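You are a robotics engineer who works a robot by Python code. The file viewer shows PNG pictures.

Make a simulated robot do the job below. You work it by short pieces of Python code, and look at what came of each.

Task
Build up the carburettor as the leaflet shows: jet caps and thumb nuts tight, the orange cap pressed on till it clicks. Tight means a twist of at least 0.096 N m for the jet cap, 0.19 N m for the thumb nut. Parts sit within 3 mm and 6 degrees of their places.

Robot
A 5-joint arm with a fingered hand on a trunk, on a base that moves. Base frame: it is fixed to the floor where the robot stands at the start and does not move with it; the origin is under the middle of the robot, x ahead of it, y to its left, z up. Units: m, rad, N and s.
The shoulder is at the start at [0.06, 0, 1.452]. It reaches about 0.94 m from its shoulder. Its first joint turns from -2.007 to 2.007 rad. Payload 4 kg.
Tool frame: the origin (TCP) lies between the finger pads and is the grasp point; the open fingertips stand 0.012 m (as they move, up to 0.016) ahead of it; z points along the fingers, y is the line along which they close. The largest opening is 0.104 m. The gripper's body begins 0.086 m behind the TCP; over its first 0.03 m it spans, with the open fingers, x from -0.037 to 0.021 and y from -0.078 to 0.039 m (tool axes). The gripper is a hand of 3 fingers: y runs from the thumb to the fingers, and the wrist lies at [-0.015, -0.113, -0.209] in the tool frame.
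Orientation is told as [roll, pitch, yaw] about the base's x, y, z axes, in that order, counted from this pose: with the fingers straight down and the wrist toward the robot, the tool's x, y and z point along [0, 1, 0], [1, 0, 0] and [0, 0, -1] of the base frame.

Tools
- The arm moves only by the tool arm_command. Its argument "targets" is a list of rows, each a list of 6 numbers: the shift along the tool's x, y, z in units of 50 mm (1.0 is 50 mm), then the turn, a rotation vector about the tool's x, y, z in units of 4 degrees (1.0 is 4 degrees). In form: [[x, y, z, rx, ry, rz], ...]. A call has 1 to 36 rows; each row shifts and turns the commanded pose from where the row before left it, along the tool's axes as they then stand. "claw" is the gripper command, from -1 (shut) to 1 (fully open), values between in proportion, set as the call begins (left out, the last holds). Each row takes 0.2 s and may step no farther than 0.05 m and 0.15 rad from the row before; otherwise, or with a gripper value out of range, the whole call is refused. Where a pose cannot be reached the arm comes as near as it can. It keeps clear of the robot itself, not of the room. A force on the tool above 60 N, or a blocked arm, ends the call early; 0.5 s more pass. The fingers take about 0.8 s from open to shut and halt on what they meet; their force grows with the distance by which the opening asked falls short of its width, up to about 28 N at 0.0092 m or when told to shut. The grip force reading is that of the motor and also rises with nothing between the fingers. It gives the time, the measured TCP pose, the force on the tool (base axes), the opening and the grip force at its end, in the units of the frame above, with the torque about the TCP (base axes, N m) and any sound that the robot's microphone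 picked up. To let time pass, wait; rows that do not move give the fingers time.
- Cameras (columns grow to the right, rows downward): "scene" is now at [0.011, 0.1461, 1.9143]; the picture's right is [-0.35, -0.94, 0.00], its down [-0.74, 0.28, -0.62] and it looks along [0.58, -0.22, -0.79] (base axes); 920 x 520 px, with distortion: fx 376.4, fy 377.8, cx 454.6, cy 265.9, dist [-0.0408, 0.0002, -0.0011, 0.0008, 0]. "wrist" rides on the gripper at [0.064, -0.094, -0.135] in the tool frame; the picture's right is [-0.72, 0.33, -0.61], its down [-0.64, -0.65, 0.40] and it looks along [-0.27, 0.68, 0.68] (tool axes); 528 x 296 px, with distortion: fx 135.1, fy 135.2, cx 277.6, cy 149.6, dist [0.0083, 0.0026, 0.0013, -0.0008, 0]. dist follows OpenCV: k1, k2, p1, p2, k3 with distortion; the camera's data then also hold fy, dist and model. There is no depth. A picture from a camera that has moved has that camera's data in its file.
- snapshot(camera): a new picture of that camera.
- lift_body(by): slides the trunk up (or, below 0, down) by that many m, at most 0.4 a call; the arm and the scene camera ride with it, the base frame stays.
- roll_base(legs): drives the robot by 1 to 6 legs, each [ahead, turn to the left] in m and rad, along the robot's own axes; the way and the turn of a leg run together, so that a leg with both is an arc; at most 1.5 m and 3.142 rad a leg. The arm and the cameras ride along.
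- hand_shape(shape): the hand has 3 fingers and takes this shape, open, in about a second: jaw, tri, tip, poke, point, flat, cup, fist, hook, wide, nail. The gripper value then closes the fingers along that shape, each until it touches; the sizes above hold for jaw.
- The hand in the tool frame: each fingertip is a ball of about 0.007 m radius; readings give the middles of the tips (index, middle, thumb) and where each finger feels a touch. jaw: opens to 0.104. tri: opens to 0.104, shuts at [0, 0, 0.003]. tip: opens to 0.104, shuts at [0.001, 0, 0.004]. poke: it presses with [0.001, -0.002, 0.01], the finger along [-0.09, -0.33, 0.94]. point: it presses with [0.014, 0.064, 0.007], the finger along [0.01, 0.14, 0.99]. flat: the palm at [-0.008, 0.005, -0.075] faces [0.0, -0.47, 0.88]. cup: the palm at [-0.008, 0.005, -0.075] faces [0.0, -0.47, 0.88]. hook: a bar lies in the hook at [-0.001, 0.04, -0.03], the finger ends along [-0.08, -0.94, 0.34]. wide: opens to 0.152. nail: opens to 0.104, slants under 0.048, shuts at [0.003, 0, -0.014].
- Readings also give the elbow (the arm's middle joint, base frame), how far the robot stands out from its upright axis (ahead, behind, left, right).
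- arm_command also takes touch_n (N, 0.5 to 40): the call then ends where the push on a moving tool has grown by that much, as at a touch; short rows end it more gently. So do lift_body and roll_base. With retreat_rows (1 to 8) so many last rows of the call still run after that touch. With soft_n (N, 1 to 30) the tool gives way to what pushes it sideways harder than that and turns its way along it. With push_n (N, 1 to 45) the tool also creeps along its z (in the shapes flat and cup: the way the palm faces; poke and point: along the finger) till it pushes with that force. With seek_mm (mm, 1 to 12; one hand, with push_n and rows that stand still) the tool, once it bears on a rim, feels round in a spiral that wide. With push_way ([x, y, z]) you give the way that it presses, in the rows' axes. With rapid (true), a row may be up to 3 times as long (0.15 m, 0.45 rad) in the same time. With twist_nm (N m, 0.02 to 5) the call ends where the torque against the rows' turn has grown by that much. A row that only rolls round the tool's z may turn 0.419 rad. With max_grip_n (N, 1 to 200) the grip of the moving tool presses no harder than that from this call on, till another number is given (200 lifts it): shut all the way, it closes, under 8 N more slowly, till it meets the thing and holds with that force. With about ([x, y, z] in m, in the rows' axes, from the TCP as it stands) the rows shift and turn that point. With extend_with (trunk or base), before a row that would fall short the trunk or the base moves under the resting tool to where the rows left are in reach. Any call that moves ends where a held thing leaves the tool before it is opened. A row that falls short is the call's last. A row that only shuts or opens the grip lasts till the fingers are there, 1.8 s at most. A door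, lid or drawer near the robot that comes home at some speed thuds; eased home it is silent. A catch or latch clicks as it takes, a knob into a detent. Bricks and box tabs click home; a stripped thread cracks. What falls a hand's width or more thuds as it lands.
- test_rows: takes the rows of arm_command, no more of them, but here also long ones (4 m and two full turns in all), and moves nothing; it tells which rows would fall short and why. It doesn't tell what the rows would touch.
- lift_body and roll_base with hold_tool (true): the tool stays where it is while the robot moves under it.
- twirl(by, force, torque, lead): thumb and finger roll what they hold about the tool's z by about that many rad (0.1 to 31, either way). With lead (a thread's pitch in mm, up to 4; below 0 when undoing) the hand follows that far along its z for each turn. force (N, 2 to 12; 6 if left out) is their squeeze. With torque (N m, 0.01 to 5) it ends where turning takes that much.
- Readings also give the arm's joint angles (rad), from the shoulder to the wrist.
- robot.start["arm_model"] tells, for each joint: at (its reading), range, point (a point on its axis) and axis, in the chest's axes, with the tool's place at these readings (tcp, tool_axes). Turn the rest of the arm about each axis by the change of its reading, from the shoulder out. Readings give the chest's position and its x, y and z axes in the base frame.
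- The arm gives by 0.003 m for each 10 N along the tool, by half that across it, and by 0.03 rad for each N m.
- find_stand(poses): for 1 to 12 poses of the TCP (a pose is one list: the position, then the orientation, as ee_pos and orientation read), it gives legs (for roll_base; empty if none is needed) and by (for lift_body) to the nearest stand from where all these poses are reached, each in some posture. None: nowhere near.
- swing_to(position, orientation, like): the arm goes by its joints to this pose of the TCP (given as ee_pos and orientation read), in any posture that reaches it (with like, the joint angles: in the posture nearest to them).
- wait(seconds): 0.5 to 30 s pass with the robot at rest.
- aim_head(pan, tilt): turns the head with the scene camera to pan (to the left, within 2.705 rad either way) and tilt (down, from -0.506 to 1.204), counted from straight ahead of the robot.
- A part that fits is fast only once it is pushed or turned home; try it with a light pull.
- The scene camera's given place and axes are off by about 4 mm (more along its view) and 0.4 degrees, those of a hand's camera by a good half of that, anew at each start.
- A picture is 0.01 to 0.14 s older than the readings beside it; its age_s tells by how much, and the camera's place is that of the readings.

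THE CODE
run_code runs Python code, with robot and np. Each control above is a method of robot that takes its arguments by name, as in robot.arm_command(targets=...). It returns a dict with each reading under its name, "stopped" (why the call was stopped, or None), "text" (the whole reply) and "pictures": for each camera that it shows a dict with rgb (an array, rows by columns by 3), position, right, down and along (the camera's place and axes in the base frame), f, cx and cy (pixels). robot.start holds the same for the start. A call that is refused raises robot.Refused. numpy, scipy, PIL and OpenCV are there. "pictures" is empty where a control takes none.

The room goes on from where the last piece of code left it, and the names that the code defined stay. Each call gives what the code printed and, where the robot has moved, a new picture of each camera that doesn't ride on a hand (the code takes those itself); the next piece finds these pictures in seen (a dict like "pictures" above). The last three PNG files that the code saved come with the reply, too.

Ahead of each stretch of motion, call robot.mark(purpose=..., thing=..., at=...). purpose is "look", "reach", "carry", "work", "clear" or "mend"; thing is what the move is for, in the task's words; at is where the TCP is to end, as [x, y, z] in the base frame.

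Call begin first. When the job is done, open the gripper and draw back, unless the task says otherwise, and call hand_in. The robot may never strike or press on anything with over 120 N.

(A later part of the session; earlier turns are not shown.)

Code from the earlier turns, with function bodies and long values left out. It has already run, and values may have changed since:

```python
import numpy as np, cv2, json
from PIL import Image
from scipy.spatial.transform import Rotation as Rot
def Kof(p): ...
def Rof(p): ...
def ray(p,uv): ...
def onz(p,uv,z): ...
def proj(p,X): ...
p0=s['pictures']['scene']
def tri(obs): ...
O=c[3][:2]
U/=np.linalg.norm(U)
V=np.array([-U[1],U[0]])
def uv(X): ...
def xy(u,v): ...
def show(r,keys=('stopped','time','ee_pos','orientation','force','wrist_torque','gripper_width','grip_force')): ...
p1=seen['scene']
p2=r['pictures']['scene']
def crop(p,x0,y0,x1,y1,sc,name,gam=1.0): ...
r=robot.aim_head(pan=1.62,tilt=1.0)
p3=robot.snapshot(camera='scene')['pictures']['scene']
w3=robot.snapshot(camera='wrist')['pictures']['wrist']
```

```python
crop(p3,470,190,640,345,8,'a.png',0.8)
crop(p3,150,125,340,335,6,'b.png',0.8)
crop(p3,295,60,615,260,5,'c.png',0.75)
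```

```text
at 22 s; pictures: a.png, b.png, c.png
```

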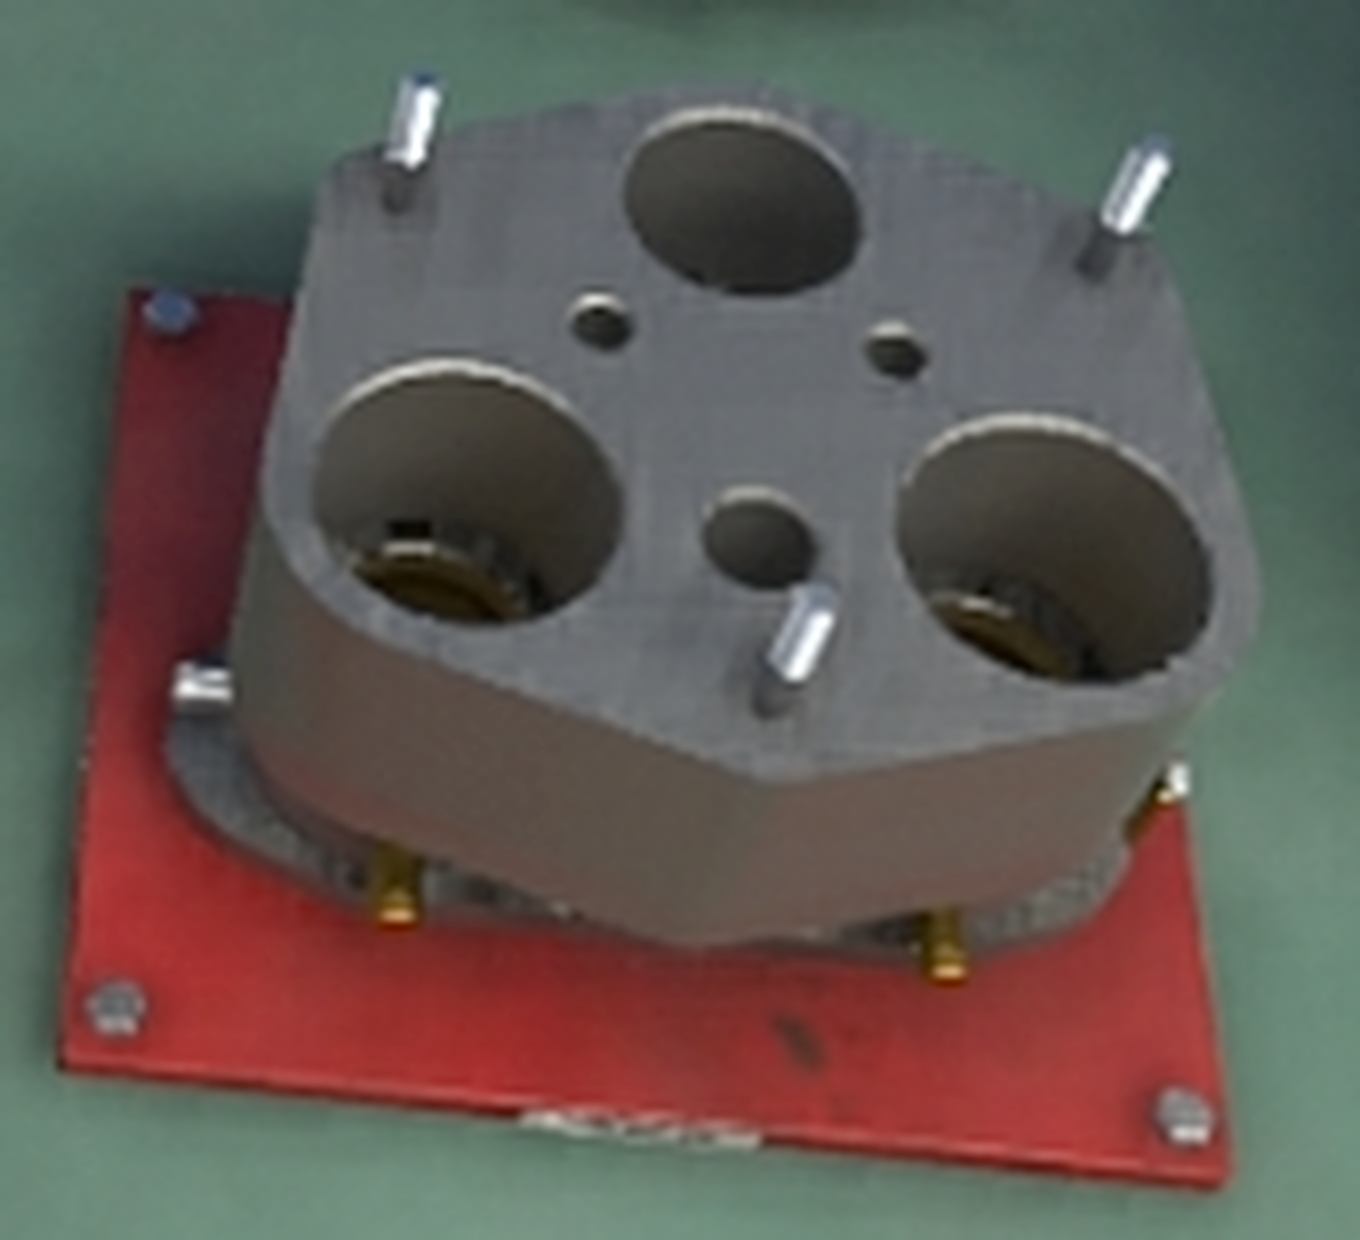

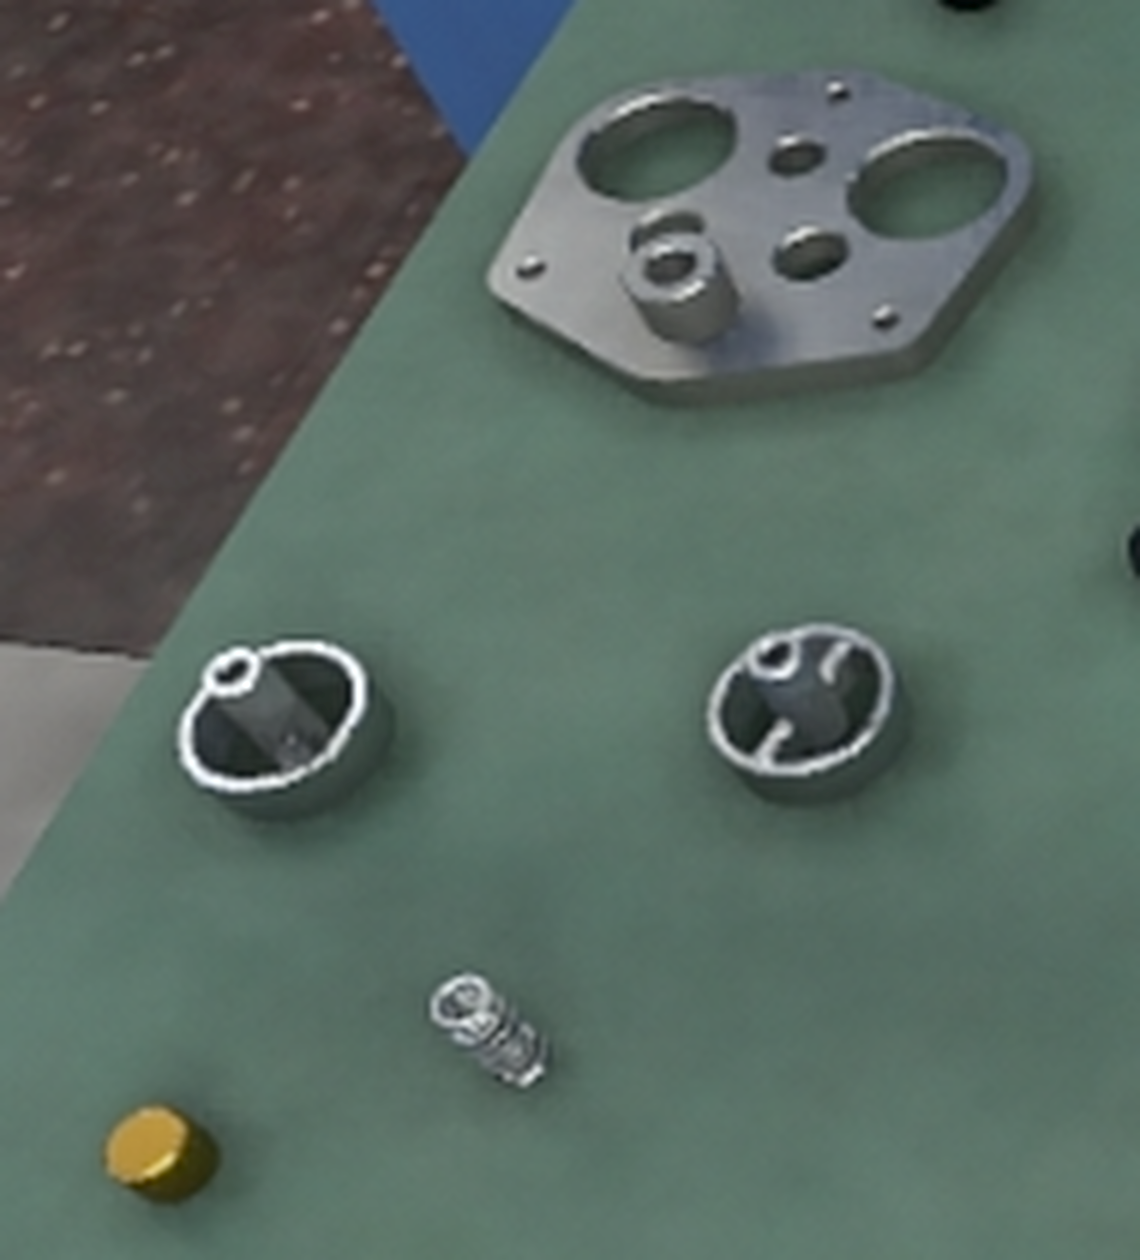

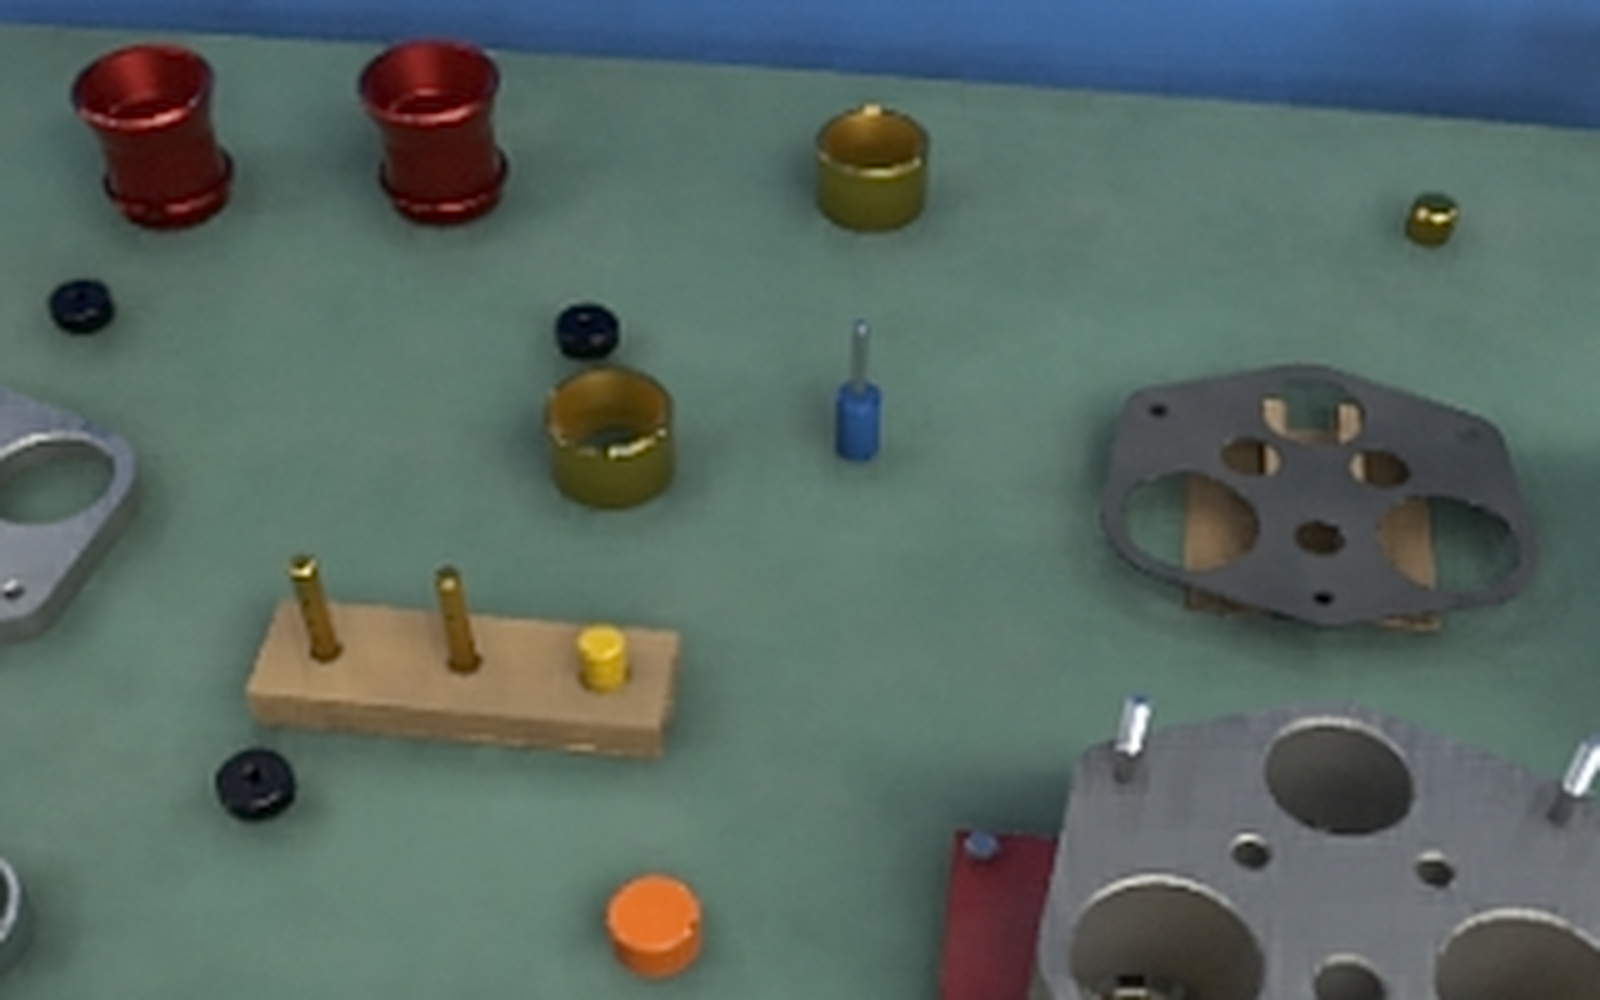

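```python
from scipy.optimize import least_squares
def c2p(X,Y,x0,y0,sc): return [x0+(X+.5)/sc-.5,y0+(Y+.5)/sc-.5]
crop(p1,290,455,400,520,12,'a.png',0.8)
crop(p0,470,228,556,308,14,'b.png',0.8)
crop(p2,150,305,345,465,7,'c.png',0.8)
```

```text
at 22 s; pictures: a.png, b.png, c.png
```

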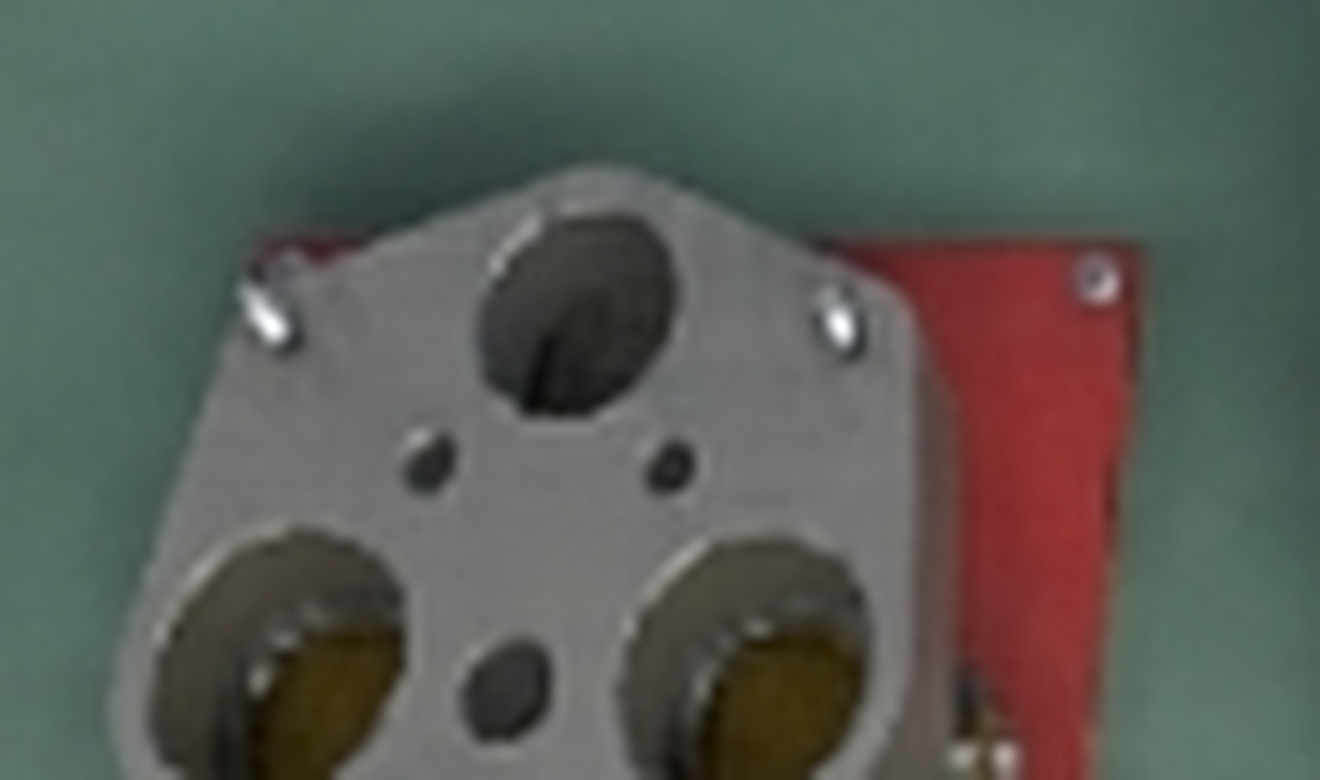

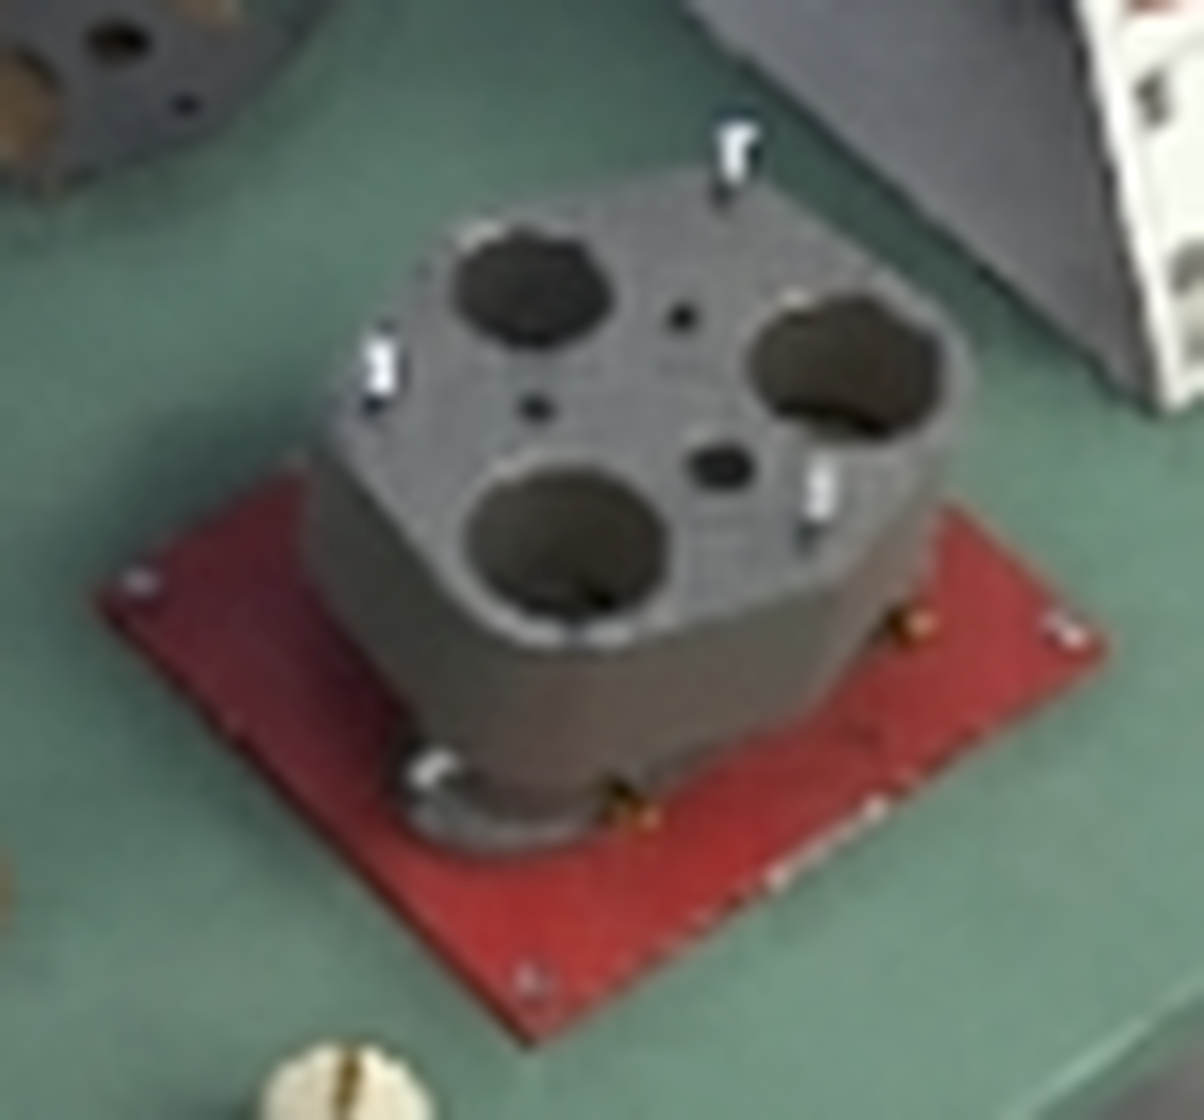

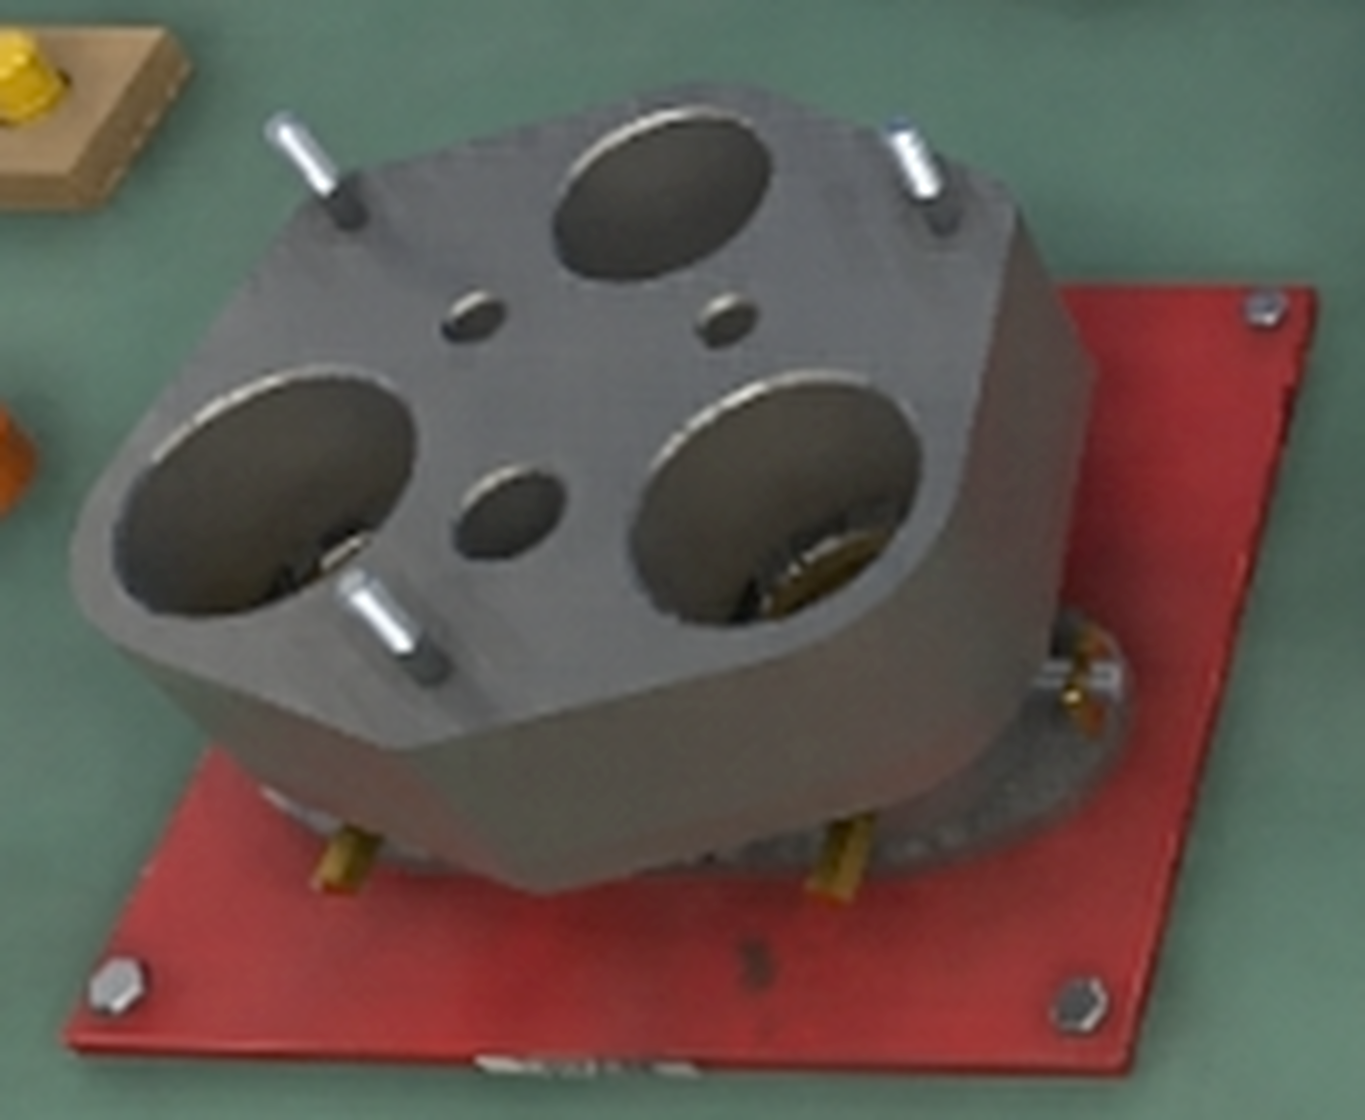

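```python
A3=lambda X,Y:c2p(X,Y,470,190,8); A2=lambda X,Y:c2p(X,Y,150,305,7); A1=lambda X,Y:c2p(X,Y,290,455,12); A0=lambda X,Y:c2p(X,Y,470,228,14)
C3=lambda X,Y:c2p(X,Y,295,60,5); B3=lambda X,Y:c2p(X,Y,150,125,6); C2=lambda X,Y:c2p(X,Y,0,190,4); D0=lambda X,Y:c2p(X,Y,290,130,4)
PV=[p0,p1,p2,p3]
OBS={
'boltFL':{3:A3(116,1003),2:A2(116,982),0:A0(532,982)},
'boltFR':{3:A3(1185,1110),2:A2(1078,1002),0:A0(1067,630)},
'boltBL':{3:A3(171,310),0:A0(138,580)},
'boltBR':{2:A2(1264,307),1:A1(1096,278)},
'jetL':{3:A3(602,321),2:A2(474,316),1:A1(430,460),0:A0(536,406)},
'jetR':{3:A3(896,349),2:A2(727,319),1:A1(671,464),0:A0(682,315)},
'pump':{3:A3(759,537),2:A2(510,512),1:A1(506,689),0:A0(721,465)},
'bowl':{3:A3(742,200),2:A2(662,193),1:A1(577,310),0:A0(533,288)},
'studL':{3:A3(424,82),2:A2(282,124)},
'studR':{3:A3(1155,148),2:A2(897,127)},
'studF':{3:A3(817,598),2:A2(352,586)},
'gaskL':{3:C3(1158,410),2:C2(1155,266),0:D0(667,393)},
'gaskF':{3:C3(1323,598),2:C2(1222,403),0:D0(773,422)},
'orange':{3:C3(654,913),2:C2(564,718),0:D0(702,643)},
'plungtop':{3:C3(861,326),2:C2(889,230)},
'tube1':{3:C3(303,565),2:C2(347,452)},
'tube2':{3:C3(448,577),2:C2(455,453)},
'nut3':{3:C3(254,773),2:C2(299,622)},
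'covF':{3:B3(838,90),2:C2(240,330),0:D0(277,651)},
'covR':{3:B3(884,317),2:C2(190,483),0:D0(384,699)},
}
def corr(p,e):
    q=dict(p); R=Rof(p); R2=R@Rot.from_rotvec(e[:3]).as_matrix()
    q['position']=np.array(p['position'])+R@e[3:6]; q['right'],q['down'],q['along']=R2.T; return q
names=list(OBS)
X0=np.array([tri([(PV[i],np.array(u)) for i,u in OBS[n].items()])[0] for n in names])
def res(x):
    e=x[:6]; X=x[6:].reshape(-1,3); Q=[corr(p,e) for p in PV]; r=[]
    for n,Xn in zip(names,X):
        for i,u in OBS[n].items(): r+=list((proj(Q[i],Xn)-u)/0.25)
    return np.r_[r,e[:3]/0.006,e[3:5]/0.003,e[5]/0.005]
sol=least_squares(res,np.r_[np.zeros(6),X0.ravel()],loss='soft_l1',x_scale=0.001)
ES=sol.x[:6];print(ES, np.sqrt(np.diag(np.linalg.inv(sol.jac.T@sol.jac)))[:6], np.std(sol.fun))
Q=[corr(p,ES) for p in PV]
for n,X,x0 in zip(names,sol.x[6:].reshape(-1,3),X0): print(n,X,uv(X),(X-x0),[np.round(proj(Q[i],X)-u,1) for i,u in OBS[n].items()])
```

```text
[-0.0012  0.0033 -0.005  -0.0011 -0.0016  0.0066] [0.0005 0.0016 0.0013 0.0024 0.0016 0.0031] 0.48370736569865835
boltFL [ 0.6087 -0.276   0.8328] [0.5184 0.0953] [ 0.0031 -0.0023 -0.0023] [array([-0. , -0.3]), array([0. , 0.1]), array([0.2, 0.2])]
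boltFR [ 0.6594 -0.451   0.8337] [0.7005 0.095 ] [ 0.0035 -0.0015 -0.0011] [array([-0.,  0.]), array([0. , 0.1]), array([-0. , -0.3])]
boltBL [ 0.7558 -0.2334  0.8311] [0.5186 0.2485] [-0.005  -0.0009  0.0057] [array([ 0. , -0.1]), array([0. , 0.4])]
boltBR [ 0.8051 -0.4085  0.8327] [0.7005 0.2468] [ 0.0032 -0.0041  0.0006] [array([ 0., -0.]), array([-0.,  0.])]
jetL [ 0.7136 -0.3154  0.9177] [0.5855 0.185 ] [ 0.0039 -0.0021 -0.0036] [array([-0. , -0.1]), array([0. , 0.1]), array([0. , 0.1]), array([-0., -0.])]
jetR [ 0.727  -0.3615  0.9175] [0.6335 0.185 ] [ 0.004  -0.0017 -0.0036] [array([ 0.1, -0. ]), array([0.1, 0. ]), array([-0.2,  0. ]), array([-0.1,  0.1])]
pump [ 0.6819 -0.3496  0.9173] [0.6095 0.145 ] [ 0.0043 -0.002  -0.0036] [array([0. , 0.1]), array([-0.1, -0. ]), array([ 0.1, -0.1]), array([-0.1, -0.1])]
bowl [ 0.748  -0.3305  0.9175] [0.6097 0.2138] [ 0.0041 -0.0019 -0.0039] [array([0. , 0.1]), array([-0.1, -0. ]), array([ 0.2, -0. ]), array([-0.1,  0.1])]
studL [ 0.7251 -0.2768  0.9464] [0.5517 0.2069] [ 0.0059  0.0019 -0.0066] [array([-0. , -0.1]), array([0. , 0.1])]
studR [ 0.7575 -0.3881  0.9466] [0.6676 0.2068] [ 0.006   0.0014 -0.0057] [array([-0., -0.]), array([0., 0.])]
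studF [ 0.6527 -0.3578  0.9462] [0.6092 0.1147] [ 0.0056  0.0013 -0.006 ] [array([0. , 0.1]), array([-0. , -0.1])]
gaskL [ 0.9699 -0.2259  0.839 ] [0.5713 0.4561] [ 0.0008 -0.0021 -0.002 ] [array([-0.2,  0. ]), array([ 0.1, -0. ]), array([ 0.2, -0.1])]
gaskF [ 0.8988 -0.3076  0.8385] [0.6298 0.365 ] [ 0.0016 -0.0015 -0.002 ] [array([-0. , -0.1]), array([0. , 0.1]), array([0., 0.])]
orange [ 0.6869 -0.1503  0.8347] [0.4196 0.2056] [ 0.0027 -0.0026 -0.0031] [array([0. , 0.3]), array([-0. , -0.2]), array([-0.1, -0.1])]
plungtop [ 0.9251 -0.1226  0.8754] [0.4596 0.442 ] [ 0.0072  0.0029 -0.0081] [array([0. , 0.3]), array([-0. , -0.5])]
tube1 [ 0.7425 -0.0012  0.8761] [0.292  0.3006] [ 0.0061  0.0035 -0.0093] [array([-0. , -0.1]), array([0. , 0.1])]
tube2 [ 0.7556 -0.0474  0.8764] [0.34   0.3003] [ 0.0061  0.0031 -0.0089] [array([-0. , -0.1]), array([0. , 0.1])]
nut3 [ 0.6874 -0.0056  0.8347] [0.2808 0.2465] [ 0.0058  0.0032 -0.0096] [array([0. , 0.1]), array([-0. , -0.1])]
covF [0.806  0.1953 0.8335] [0.121  0.4166] [ 0.0017 -0.0038 -0.0053] [array([-0.1,  0.1]), array([ 0. , -0.1]), array([ 0., -0.])]
covR [0.7277 0.1206 0.8325] [0.1708 0.3204] [ 0.0021 -0.0037 -0.0048] [array([-0. ,  0.2]), array([-0. , -0.2]), array([ 0., -0.])]
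at 22 s; pictures: none, as the robot has not moved
```

```python
def W(u,v,z): 
    u=np.asarray(u,float);v=np.asarray(v,float)
    return np.stack([O[0]+u*U[0]+v*V[0],O[1]+u*U[1]+v*V[1],np.broadcast_to(z,u.shape)],-1)
def ortho(p,u0,u1,v0,v1,z,res=0.0002,grid=0.01,gam=0.8):
    us=np.arange(u0,u1,res);vs=np.arange(v1,v0,-res);uu,vv=np.meshgrid(us,vs)
    c=(W(uu,vv,z)-p['position'])@Rof(p)
    x=c[...,0]/c[...,2];y=c[...,1]/c[...,2];k1,k2,a,b,k3=p['dist'];r2=x*x+y*y;f=1+k1*r2+k2*r2*r2+k3*r2**3
    mx=p['f']*(x*f+2*a*x*y+b*(r2+2*x*x))+p['cx'];my=p['fy']*(y*f+a*(r2+2*y*y)+2*b*x*y)+p['cy']
    im=cv2.remap(p['rgb'],mx.astype(np.float32),my.astype(np.float32),cv2.INTER_CUBIC)
    im=(255*(im/255.)**gam).astype(np.uint8)
    if grid:
        for g in np.arange(np.ceil(u0/grid)*grid,u1,grid):
            X=int(round((g-u0)/res));cv2.line(im,(X,0),(X,8),(255,255,0),1);cv2.putText(im,f'{g*1000:.0f}',(X-12,22),0,0.4,(255,255,0),1)
            for h in np.arange(np.ceil(v0/grid)*grid,v1,grid):
                Y=int(round((v1-h)/res));cv2.circle(im,(X,Y),1,(255,255,0),-1)
        for h in np.arange(np.ceil(v0/grid)*grid,v1,grid):
            Y=int(round((v1-h)/res));cv2.putText(im,f'{h*1000:.0f}',(2,Y+4),0,0.4,(255,255,0),1)
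    return im
def save(im,n): Image.fromarray(im).save(n)
save(np.hstack([ortho(Q[i],0.525,0.695,0.095,0.25,0.9175) for i in (3,2)]),'a.png')
save(np.hstack([ortho(Q[i],0.03,0.21,0.28,0.44,0.833) for i in (3,2)]),'b.png')
save(np.hstack([ortho(Q[i],0.545,0.715,0.345,0.50,0.839,gam=0.6) for i in (3,2)]),'c.png')
```

```text
at 22 s; pictures: a.png, b.png, c.png
```

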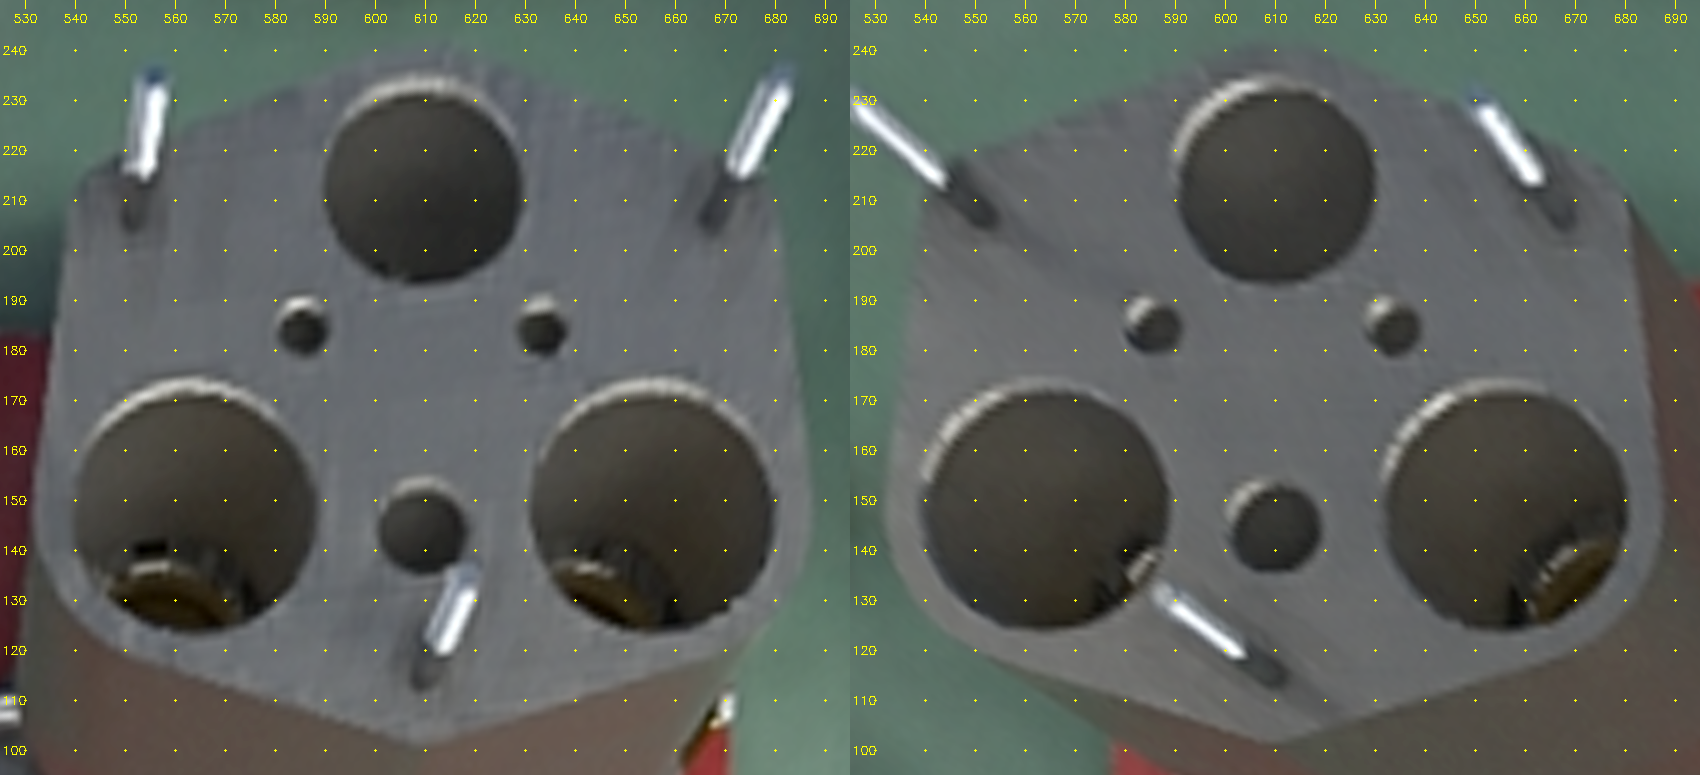

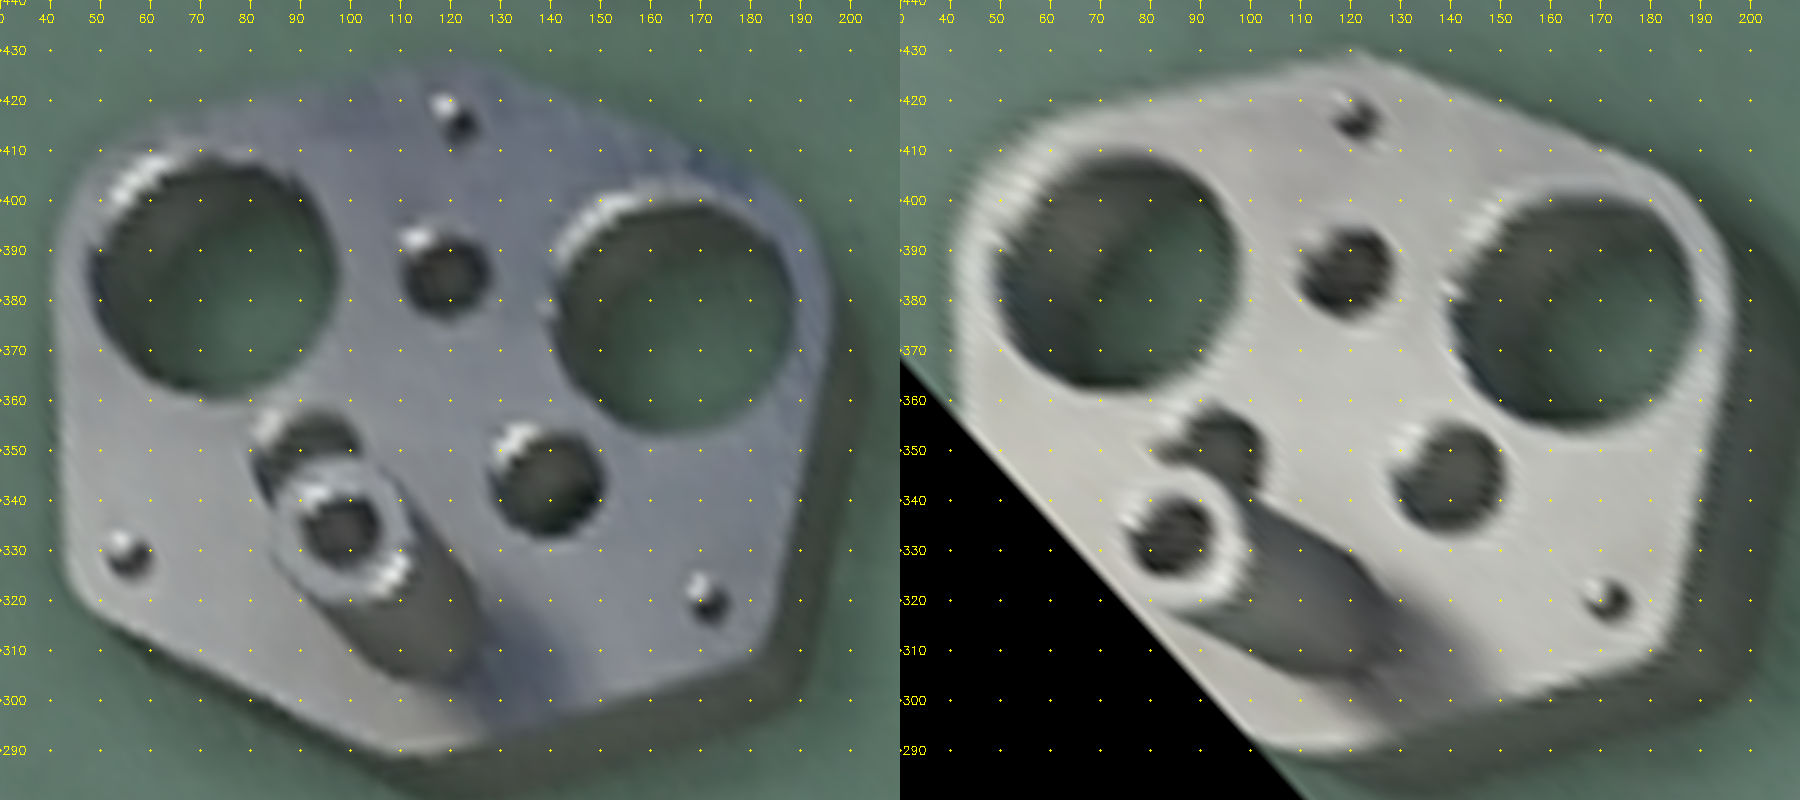

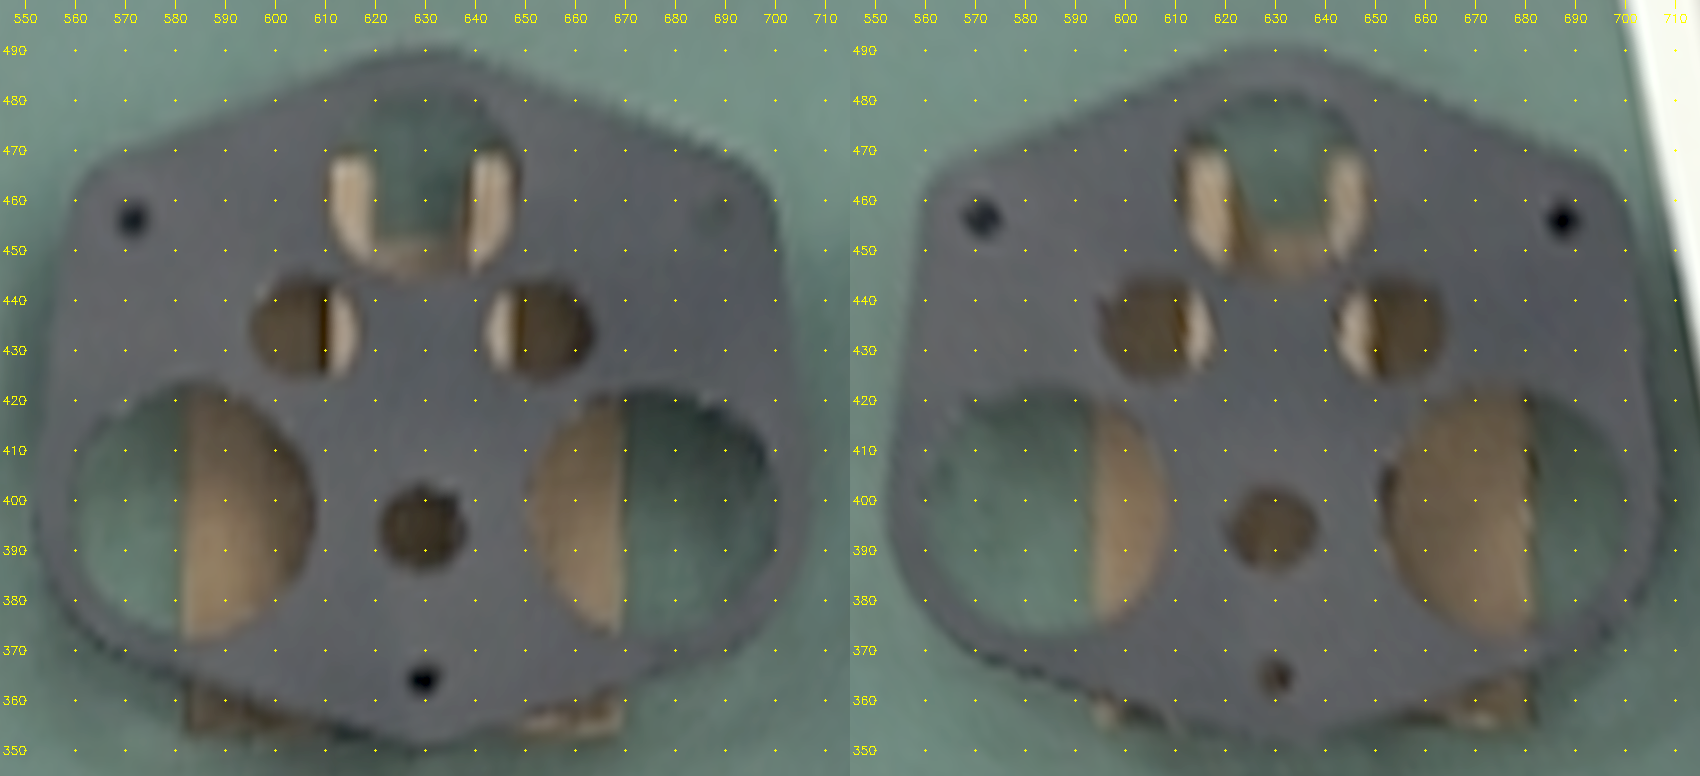

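```python
from scipy.ndimage import map_coordinates, gaussian_filter
from scipy.optimize import minimize
def fproj(p,X):
    if '_R' not in p: p['_R']=Rof(p)
    c=(np.asarray(X)-p['position'])@p['_R']
    x=c[...,0]/c[...,2];y=c[...,1]/c[...,2];k1,k2,a,b,k3=p['dist'];r2=x*x+y*y;f=1+k1*r2+k2*r2*r2+k3*r2**3
    return np.stack([p['f']*(x*f+2*a*x*y+b*(r2+2*x*x))+p['cx'],p['fy']*(y*f+a*(r2+2*y*y)+2*b*x*y)+p['cy']],-1)
def corr(p,e):
    q={k:v for k,v in p.items() if k!='_R'}; R=Rof(p); R2=R@Rot.from_rotvec(e[:3]).as_matrix()
    q['position']=np.array(p['position'])+R@e[3:6]; q['right'],q['down'],q['along']=R2.T; return q
def cylcurves(p,u,v,r,z0,z1,n=40,top=True,bottom=True):
    cu=uv(p['position']); a0=np.arctan2(cu[1]-v,cu[0]-u); D=np.hypot(cu[0]-u,cu[1]-v); h=np.arccos(min(1,r/max(D,r)))
    out=[]
    if top:
        a=np.linspace(0,2*np.pi,n); out.append(W(u+r*np.cos(a),v+r*np.sin(a),z1))
    if z1>z0:
        if bottom:
            a=np.linspace(a0-h,a0+h,n//2); out.append(W(u+r*np.cos(a),v+r*np.sin(a),z0))
        for sg in(-1,1):
            zz=np.linspace(z0,z1,max(4,int(n*(z1-z0)/(6.3*r)))); out.append(W(np.full_like(zz,u+r*np.cos(a0+sg*h)),np.full_like(zz,v+r*np.sin(a0+sg*h)),zz))
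    return out
def lab(p):
    if '_lab' not in p:
        L=cv2.cvtColor(p['rgb'].astype(np.float32)/255,cv2.COLOR_RGB2LAB); L[...,0]*=0.6; p['_lab']=L
    return p['_lab']
def edgescore(p,curves,d=0.7):
    L=lab(p);S=[]
    for c in curves:
        q=fproj(p,c);t=np.gradient(q,axis=0);t/=np.linalg.norm(t,axis=1)[:,None]+1e-9;nn=np.c_[t[:,1],-t[:,0]]
        a=(q+d*nn).astype(np.float32);b=(q-d*nn).astype(np.float32)
        va=np.stack([map_coordinates(L[...,k],[a[:,1],a[:,0]],order=1) for k in range(3)],1)
        vb=np.stack([map_coordinates(L[...,k],[b[:,1],b[:,0]],order=1) for k in range(3)],1)
        S.append(np.sqrt(np.linalg.norm(va-vb,axis=1)+0.5))
    return np.concatenate(S).mean()
def over(p,curves,ctr,half=0.035,size=400,gam=0.75,cols=None):
    c=fproj(p,ctr);dist=np.dot(np.array(ctr)-p['position'],p['along']);hp=half*p['f']/dist;sc=size/(2*hp)
    M=np.array([[sc,0,size/2-sc*c[0]],[0,sc,size/2-sc*c[1]]])
    im=cv2.warpAffine(p['rgb'],M,(size,size),flags=cv2.INTER_CUBIC);im=(255*(im/255.)**gam).astype(np.uint8)
    for i,cu in enumerate(curves):
        q=(fproj(p,cu)-c)*sc+size/2
        for a in q.reshape(-1,2): cv2.circle(im,(int(round(a[0]*16)),int(round(a[1]*16))),16,cols[i] if cols else (255,0,255),-1,cv2.LINE_AA,4)
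    return im
def inview(p,X,m=8):
    q=fproj(p,X);H,Wd=p['rgb'].shape[:2];return m<q[0]<Wd-m and m<q[1]<H-m
def fitcyl(views,u,v,r,z0,z1,free='uvrh',**kw):
    x0=np.array([u,v,r,z0,z1]);idx=[{'u':0,'v':1,'r':2,'b':3,'h':4}[k] for k in free]
    def f(y,d):
        x=x0.copy();x[idx]+=y*0.001
        return -sum(edgescore(p,cylcurves(p,*x,**kw),d) for p in views)
    y=np.zeros(len(idx))
    for d,st in((1.5,1.5),(0.7,0.5)):
        y=minimize(f,y,args=(d,),method='Nelder-Mead',options=dict(initial_simplex=np.vstack([y,y+st*np.eye(len(y))]),xatol=0.02,fatol=1e-4)).x
    x=x0.copy();x[idx]+=y*0.001;return x
ZT=0.8235
ini=dict(vent1=(C3(872,141),0.0225,0.026),vent2=(C3(608,410),0.0225,0.026),cap1=(C3(1434,208),0.009,0.013),cap2=(B3(147,1146),0.009,0.013),
 nut1=(C3(586,322),0.012,0.010),nut2=(C3(81,297),0.012,0.01),nut3=(C3(254,775),0.012,0.01),orange=(C3(654,913),0.014,0.012),
 flt=([433.5,310],0.0185,0.026),aux1=(B3(801,700),0.0225,0.014),aux2=(B3(273,716),0.0225,0.014),spring=(B3(461,1001),0.007,0.03),plunger=(C3(859,393),0.007,0.026))
P={};rows=[]
for n,(q,r,h) in ini.items():
    a=uv(onz(Q[3],q,ZT+h)); X=W(a[0],a[1],ZT+h/2)
    vs=[Q[i] for i in(3,2,0,1) if inview(Q[i],X,14) and not(n=='cap1' and i==2)]
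    x=fitcyl(vs,a[0],a[1],r,ZT,ZT+h);P[n]=x;print(n,len(vs),np.round(x*1000,1),round((x[4]-x[3])*1000,1))
    ims=[over(p,cylcurves(p,*x),X,size=250) for p in vs[:3]]
    while len(ims)<3: ims.append(ims[0]*0)
    rows.append(np.hstack(ims))
rows.append(rows[0]*0)
save(np.hstack([np.vstack(rows[:4]),np.vstack(rows[4:8])]),'a.png');save(np.hstack([np.vstack(rows[8:11]),np.vstack(rows[11:14])]),'b.png')
```

```text
vent1 4 [450.  599.6  22.2 823.5 851. ] 27.5
vent2 4 [369.7 419.2  22.6 823.5 850.8] 27.3
cap1 3 [686.3 604.7   6.4 823.5 832.6] 9.1
cap2 2 [ 89.3  40.6   9.2 823.5 835.1] 11.6
nut1 4 [346.9 489.6  12.4 823.5 832. ] 8.5
nut2 4 [140.3 483.4  12.5 823.5 831.9] 8.4
nut3 4 [279.6 246.9  12.4 823.5 832.5] 9.0
orange 4 [419.5 204.9  13.7 823.5 836.5] 13.0
flt 3 [449.3  87.5  19.3 823.5 849.1] 25.6
aux1 3 [201.8 180.8  22.4 823.5 836.8] 13.3
aux2 2 [ 60.4 160.6  24.1 823.5 835.5] 12.0
spring 2 [159.   79.2   6.4 823.5 851.9] 28.4
plunger 4 [459.7 441.4   8.3 823.5 844.6] 21.1
at 22 s; pictures: a.png, b.png
```

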